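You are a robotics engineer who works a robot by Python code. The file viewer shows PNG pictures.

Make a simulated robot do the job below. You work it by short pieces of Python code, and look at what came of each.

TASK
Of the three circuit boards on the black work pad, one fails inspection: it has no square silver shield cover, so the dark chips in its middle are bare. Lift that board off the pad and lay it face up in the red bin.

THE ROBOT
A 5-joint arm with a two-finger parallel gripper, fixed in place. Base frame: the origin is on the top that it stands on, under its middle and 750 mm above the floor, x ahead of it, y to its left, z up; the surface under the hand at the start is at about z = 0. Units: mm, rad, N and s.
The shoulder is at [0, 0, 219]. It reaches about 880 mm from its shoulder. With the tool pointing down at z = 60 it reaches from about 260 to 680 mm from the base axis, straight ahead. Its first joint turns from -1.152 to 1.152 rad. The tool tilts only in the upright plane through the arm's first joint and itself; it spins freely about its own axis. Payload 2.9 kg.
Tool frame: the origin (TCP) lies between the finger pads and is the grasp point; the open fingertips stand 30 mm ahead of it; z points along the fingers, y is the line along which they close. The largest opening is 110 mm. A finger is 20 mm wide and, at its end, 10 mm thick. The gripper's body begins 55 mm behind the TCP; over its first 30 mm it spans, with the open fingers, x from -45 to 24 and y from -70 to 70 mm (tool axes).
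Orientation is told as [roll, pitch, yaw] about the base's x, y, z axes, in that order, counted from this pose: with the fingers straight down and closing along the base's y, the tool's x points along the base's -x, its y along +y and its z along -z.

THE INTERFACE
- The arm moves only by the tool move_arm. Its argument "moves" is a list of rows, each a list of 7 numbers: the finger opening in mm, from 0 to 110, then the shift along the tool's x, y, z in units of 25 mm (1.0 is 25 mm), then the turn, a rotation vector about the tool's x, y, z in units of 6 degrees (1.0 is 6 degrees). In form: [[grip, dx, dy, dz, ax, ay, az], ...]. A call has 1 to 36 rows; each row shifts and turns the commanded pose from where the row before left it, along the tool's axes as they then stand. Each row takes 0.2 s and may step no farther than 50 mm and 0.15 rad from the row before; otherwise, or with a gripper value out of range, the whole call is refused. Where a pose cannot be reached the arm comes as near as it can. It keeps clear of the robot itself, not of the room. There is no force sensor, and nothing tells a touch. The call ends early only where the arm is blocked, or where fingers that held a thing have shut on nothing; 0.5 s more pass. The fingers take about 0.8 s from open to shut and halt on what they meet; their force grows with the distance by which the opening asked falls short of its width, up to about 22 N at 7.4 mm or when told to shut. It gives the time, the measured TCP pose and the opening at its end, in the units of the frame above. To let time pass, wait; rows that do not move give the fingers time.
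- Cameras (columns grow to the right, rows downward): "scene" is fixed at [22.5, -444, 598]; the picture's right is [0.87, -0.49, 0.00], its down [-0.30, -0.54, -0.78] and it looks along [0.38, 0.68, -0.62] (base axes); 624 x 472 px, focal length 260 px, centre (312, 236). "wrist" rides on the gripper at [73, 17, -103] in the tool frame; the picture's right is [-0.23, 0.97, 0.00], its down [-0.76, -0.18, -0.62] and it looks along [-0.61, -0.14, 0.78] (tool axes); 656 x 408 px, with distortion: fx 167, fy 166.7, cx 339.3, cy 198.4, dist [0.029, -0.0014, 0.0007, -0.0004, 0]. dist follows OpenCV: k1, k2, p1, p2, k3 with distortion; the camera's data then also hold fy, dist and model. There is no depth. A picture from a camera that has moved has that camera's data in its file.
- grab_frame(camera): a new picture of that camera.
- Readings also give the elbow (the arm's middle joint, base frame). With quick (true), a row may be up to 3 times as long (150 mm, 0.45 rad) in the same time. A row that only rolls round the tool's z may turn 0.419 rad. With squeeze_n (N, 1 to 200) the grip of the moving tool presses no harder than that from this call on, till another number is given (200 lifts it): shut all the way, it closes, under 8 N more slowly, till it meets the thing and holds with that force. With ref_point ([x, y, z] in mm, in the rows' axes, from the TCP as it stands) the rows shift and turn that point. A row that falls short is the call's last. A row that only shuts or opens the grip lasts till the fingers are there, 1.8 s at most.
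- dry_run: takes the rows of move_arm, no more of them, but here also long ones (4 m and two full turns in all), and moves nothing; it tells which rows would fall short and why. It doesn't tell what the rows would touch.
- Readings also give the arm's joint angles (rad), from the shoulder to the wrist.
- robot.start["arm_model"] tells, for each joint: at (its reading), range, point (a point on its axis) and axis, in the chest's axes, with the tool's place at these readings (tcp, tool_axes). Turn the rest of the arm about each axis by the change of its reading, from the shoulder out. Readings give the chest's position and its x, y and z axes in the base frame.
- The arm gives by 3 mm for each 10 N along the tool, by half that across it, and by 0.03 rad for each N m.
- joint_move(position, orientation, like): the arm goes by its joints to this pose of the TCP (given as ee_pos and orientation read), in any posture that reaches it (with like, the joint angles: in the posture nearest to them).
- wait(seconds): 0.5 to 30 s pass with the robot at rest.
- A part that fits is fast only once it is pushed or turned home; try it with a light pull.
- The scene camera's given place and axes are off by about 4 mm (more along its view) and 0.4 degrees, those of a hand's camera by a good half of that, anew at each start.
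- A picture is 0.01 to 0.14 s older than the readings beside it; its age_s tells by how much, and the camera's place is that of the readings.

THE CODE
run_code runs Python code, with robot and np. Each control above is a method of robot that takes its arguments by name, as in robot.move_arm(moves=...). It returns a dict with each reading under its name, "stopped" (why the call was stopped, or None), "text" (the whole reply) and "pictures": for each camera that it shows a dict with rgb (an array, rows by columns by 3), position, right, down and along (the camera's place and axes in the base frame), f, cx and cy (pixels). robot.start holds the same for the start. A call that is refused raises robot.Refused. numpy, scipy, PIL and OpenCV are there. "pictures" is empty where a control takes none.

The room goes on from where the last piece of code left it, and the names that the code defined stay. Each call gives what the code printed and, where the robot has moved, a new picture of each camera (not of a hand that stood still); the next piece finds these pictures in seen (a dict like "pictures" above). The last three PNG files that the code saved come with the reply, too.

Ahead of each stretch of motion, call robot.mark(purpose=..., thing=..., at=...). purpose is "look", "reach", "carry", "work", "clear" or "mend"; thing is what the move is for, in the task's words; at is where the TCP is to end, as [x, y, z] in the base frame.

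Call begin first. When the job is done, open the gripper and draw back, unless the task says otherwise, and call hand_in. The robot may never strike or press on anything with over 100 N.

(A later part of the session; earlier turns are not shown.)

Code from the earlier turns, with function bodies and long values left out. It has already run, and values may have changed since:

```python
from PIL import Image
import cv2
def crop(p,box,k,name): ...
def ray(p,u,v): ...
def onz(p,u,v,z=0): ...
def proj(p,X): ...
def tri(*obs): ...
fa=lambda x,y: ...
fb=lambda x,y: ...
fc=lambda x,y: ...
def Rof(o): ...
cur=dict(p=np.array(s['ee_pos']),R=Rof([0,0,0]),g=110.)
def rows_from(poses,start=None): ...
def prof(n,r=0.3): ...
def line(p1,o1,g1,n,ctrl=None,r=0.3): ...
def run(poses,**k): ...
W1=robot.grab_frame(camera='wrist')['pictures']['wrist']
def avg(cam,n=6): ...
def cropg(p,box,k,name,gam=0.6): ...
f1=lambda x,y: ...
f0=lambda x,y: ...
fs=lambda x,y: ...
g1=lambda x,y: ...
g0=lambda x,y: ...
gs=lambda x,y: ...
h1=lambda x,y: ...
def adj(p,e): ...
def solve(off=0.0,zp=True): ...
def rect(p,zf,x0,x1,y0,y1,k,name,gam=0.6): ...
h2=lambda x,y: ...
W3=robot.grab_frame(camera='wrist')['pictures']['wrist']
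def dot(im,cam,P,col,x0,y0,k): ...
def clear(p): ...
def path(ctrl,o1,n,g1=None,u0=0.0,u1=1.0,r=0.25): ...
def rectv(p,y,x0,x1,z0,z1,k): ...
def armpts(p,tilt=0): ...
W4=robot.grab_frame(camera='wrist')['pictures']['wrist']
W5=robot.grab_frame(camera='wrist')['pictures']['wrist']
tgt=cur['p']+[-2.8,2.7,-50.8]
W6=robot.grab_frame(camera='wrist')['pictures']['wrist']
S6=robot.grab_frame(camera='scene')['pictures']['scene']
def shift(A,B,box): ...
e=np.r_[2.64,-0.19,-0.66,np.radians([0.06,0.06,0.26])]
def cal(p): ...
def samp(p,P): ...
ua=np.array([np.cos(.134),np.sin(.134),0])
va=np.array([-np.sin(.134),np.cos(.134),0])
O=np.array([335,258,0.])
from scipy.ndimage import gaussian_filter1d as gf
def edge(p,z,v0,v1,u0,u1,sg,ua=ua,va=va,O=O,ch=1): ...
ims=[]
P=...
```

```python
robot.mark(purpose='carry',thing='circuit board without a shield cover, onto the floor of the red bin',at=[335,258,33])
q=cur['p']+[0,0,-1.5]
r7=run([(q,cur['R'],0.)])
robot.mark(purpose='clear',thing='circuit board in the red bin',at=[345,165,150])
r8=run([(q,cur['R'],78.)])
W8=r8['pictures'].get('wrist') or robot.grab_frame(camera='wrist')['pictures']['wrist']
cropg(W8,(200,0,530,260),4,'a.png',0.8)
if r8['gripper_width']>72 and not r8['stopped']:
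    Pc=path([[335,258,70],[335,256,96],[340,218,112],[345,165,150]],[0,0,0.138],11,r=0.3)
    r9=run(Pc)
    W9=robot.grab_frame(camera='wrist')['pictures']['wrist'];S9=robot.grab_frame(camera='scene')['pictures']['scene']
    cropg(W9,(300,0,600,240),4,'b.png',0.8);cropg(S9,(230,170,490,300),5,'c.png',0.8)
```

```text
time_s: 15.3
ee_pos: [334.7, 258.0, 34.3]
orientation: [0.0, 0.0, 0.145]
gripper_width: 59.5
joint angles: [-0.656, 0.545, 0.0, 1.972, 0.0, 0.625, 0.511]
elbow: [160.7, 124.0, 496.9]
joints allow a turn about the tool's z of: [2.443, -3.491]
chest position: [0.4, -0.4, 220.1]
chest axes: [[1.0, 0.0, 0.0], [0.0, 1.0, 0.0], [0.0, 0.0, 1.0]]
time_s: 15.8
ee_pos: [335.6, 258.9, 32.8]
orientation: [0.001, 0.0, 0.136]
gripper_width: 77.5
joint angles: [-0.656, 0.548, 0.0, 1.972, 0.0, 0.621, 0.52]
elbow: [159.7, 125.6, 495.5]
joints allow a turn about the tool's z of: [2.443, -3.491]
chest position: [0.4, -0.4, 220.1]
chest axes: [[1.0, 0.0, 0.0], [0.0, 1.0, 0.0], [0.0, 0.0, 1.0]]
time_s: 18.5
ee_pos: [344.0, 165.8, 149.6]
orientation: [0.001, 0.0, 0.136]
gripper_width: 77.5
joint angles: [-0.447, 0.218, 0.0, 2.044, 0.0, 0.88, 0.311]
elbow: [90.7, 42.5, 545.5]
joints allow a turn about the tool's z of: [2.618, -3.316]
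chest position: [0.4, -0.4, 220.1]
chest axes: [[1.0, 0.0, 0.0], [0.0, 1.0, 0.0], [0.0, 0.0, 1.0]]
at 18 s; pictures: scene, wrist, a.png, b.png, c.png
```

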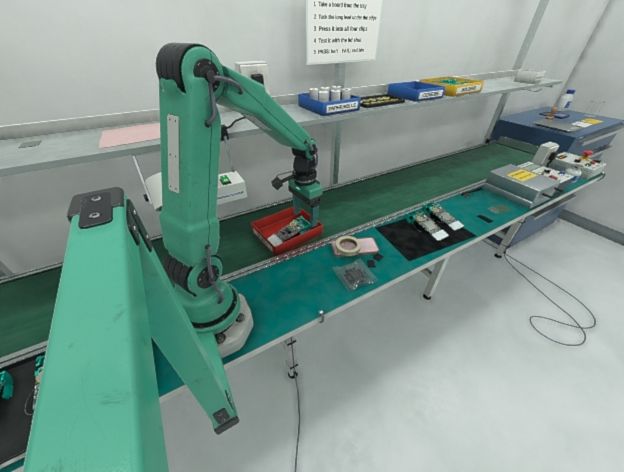

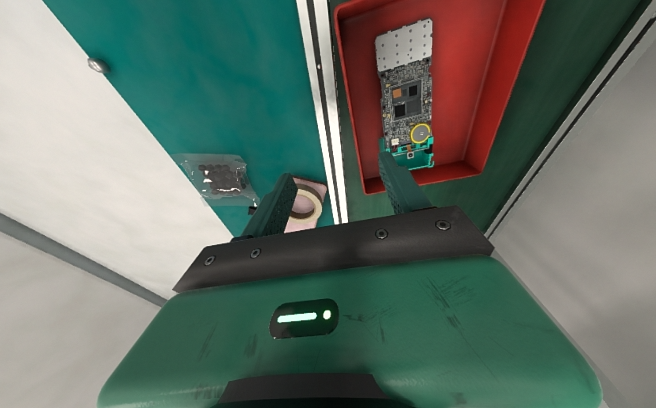

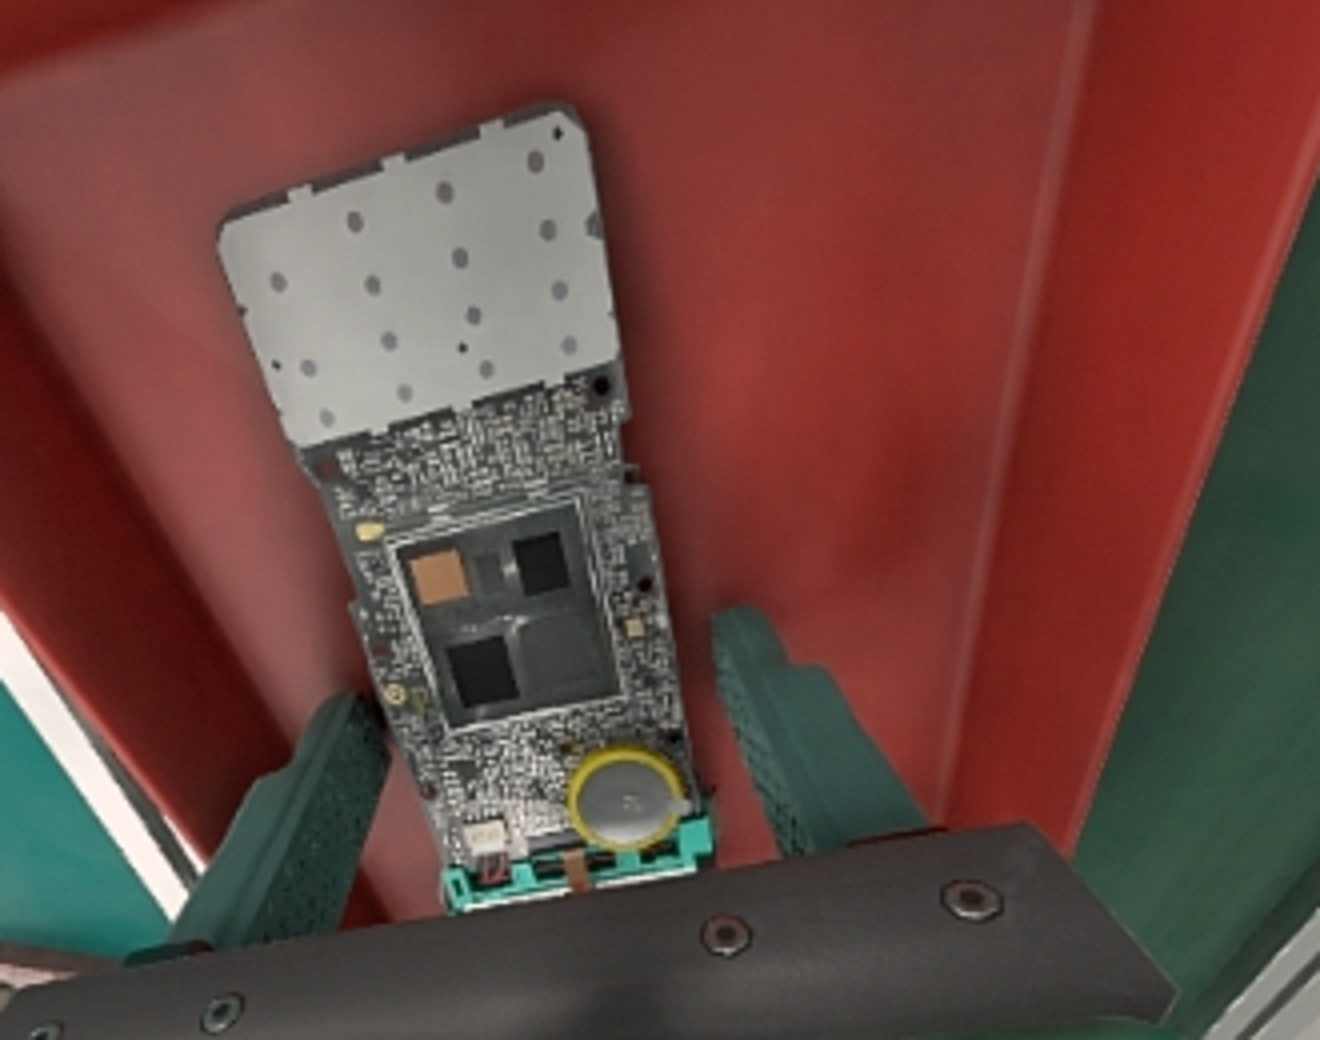

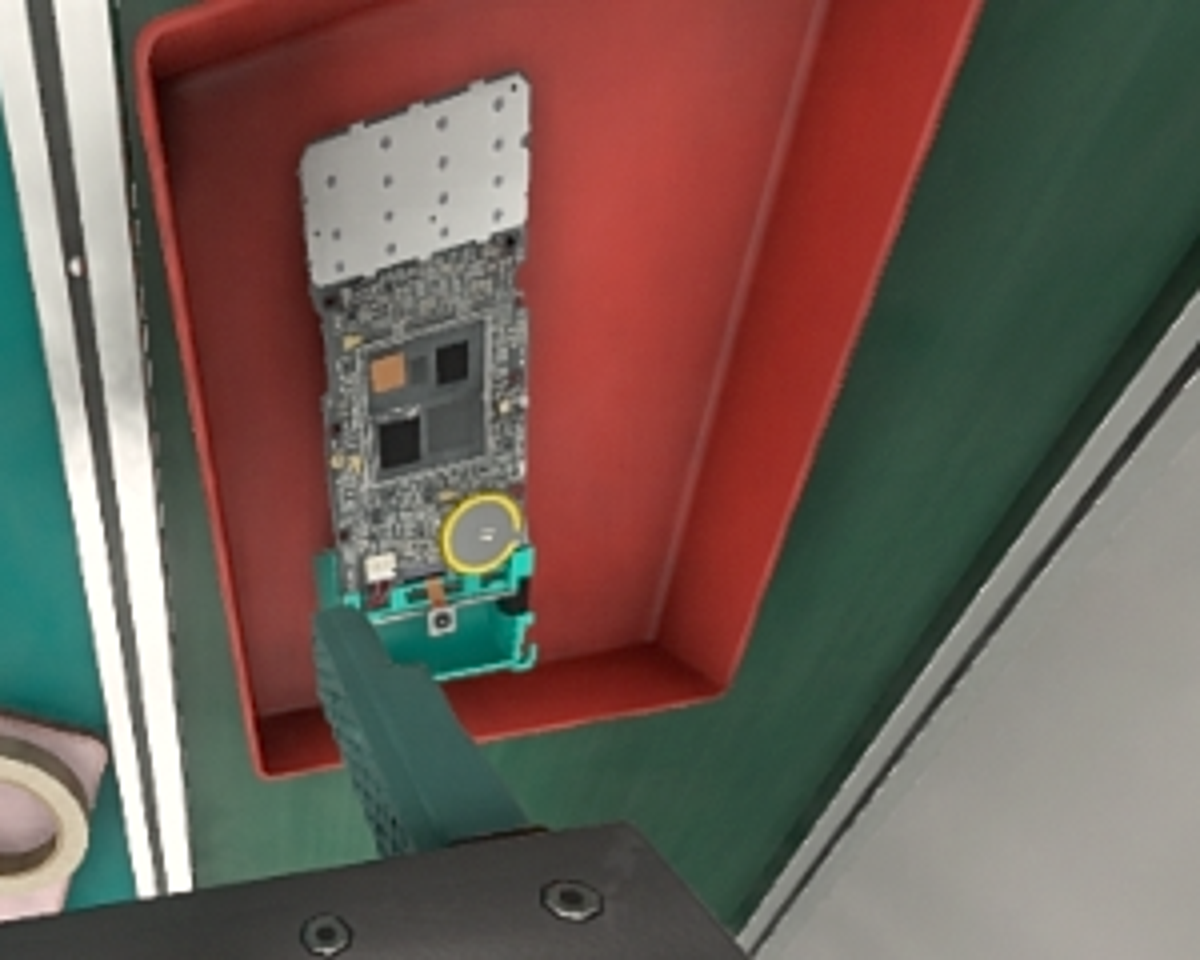

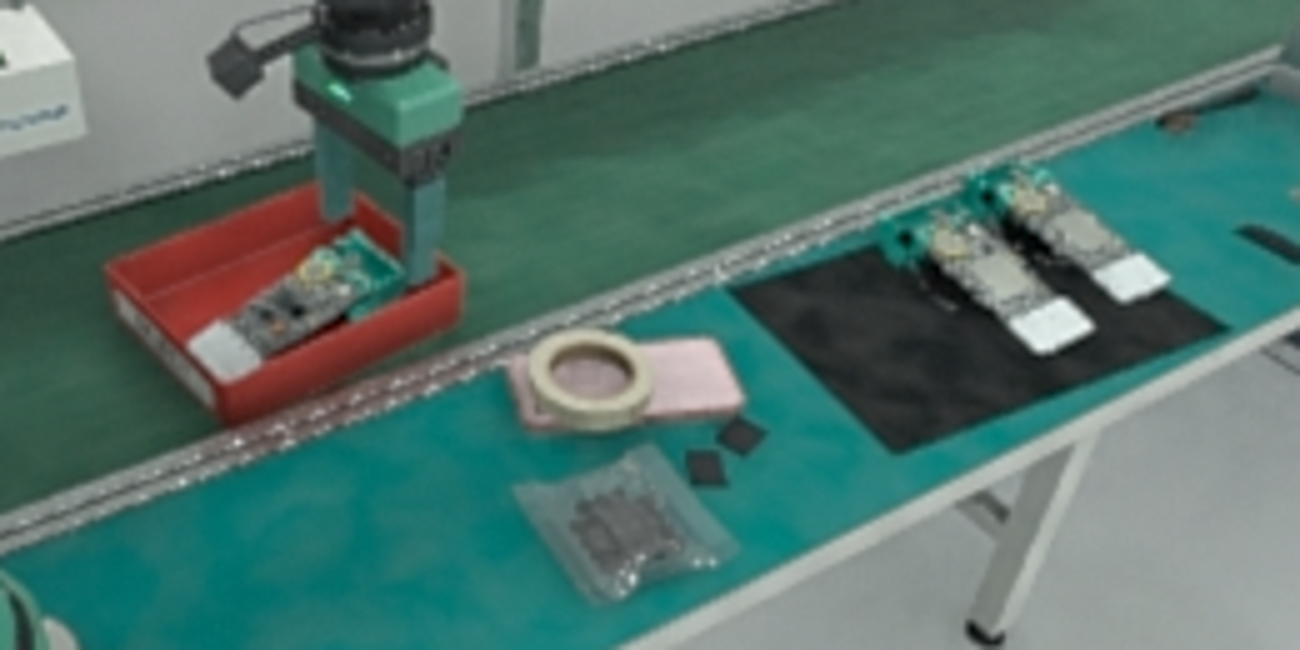

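Request:
hand_in()

```text
Handed in.
```

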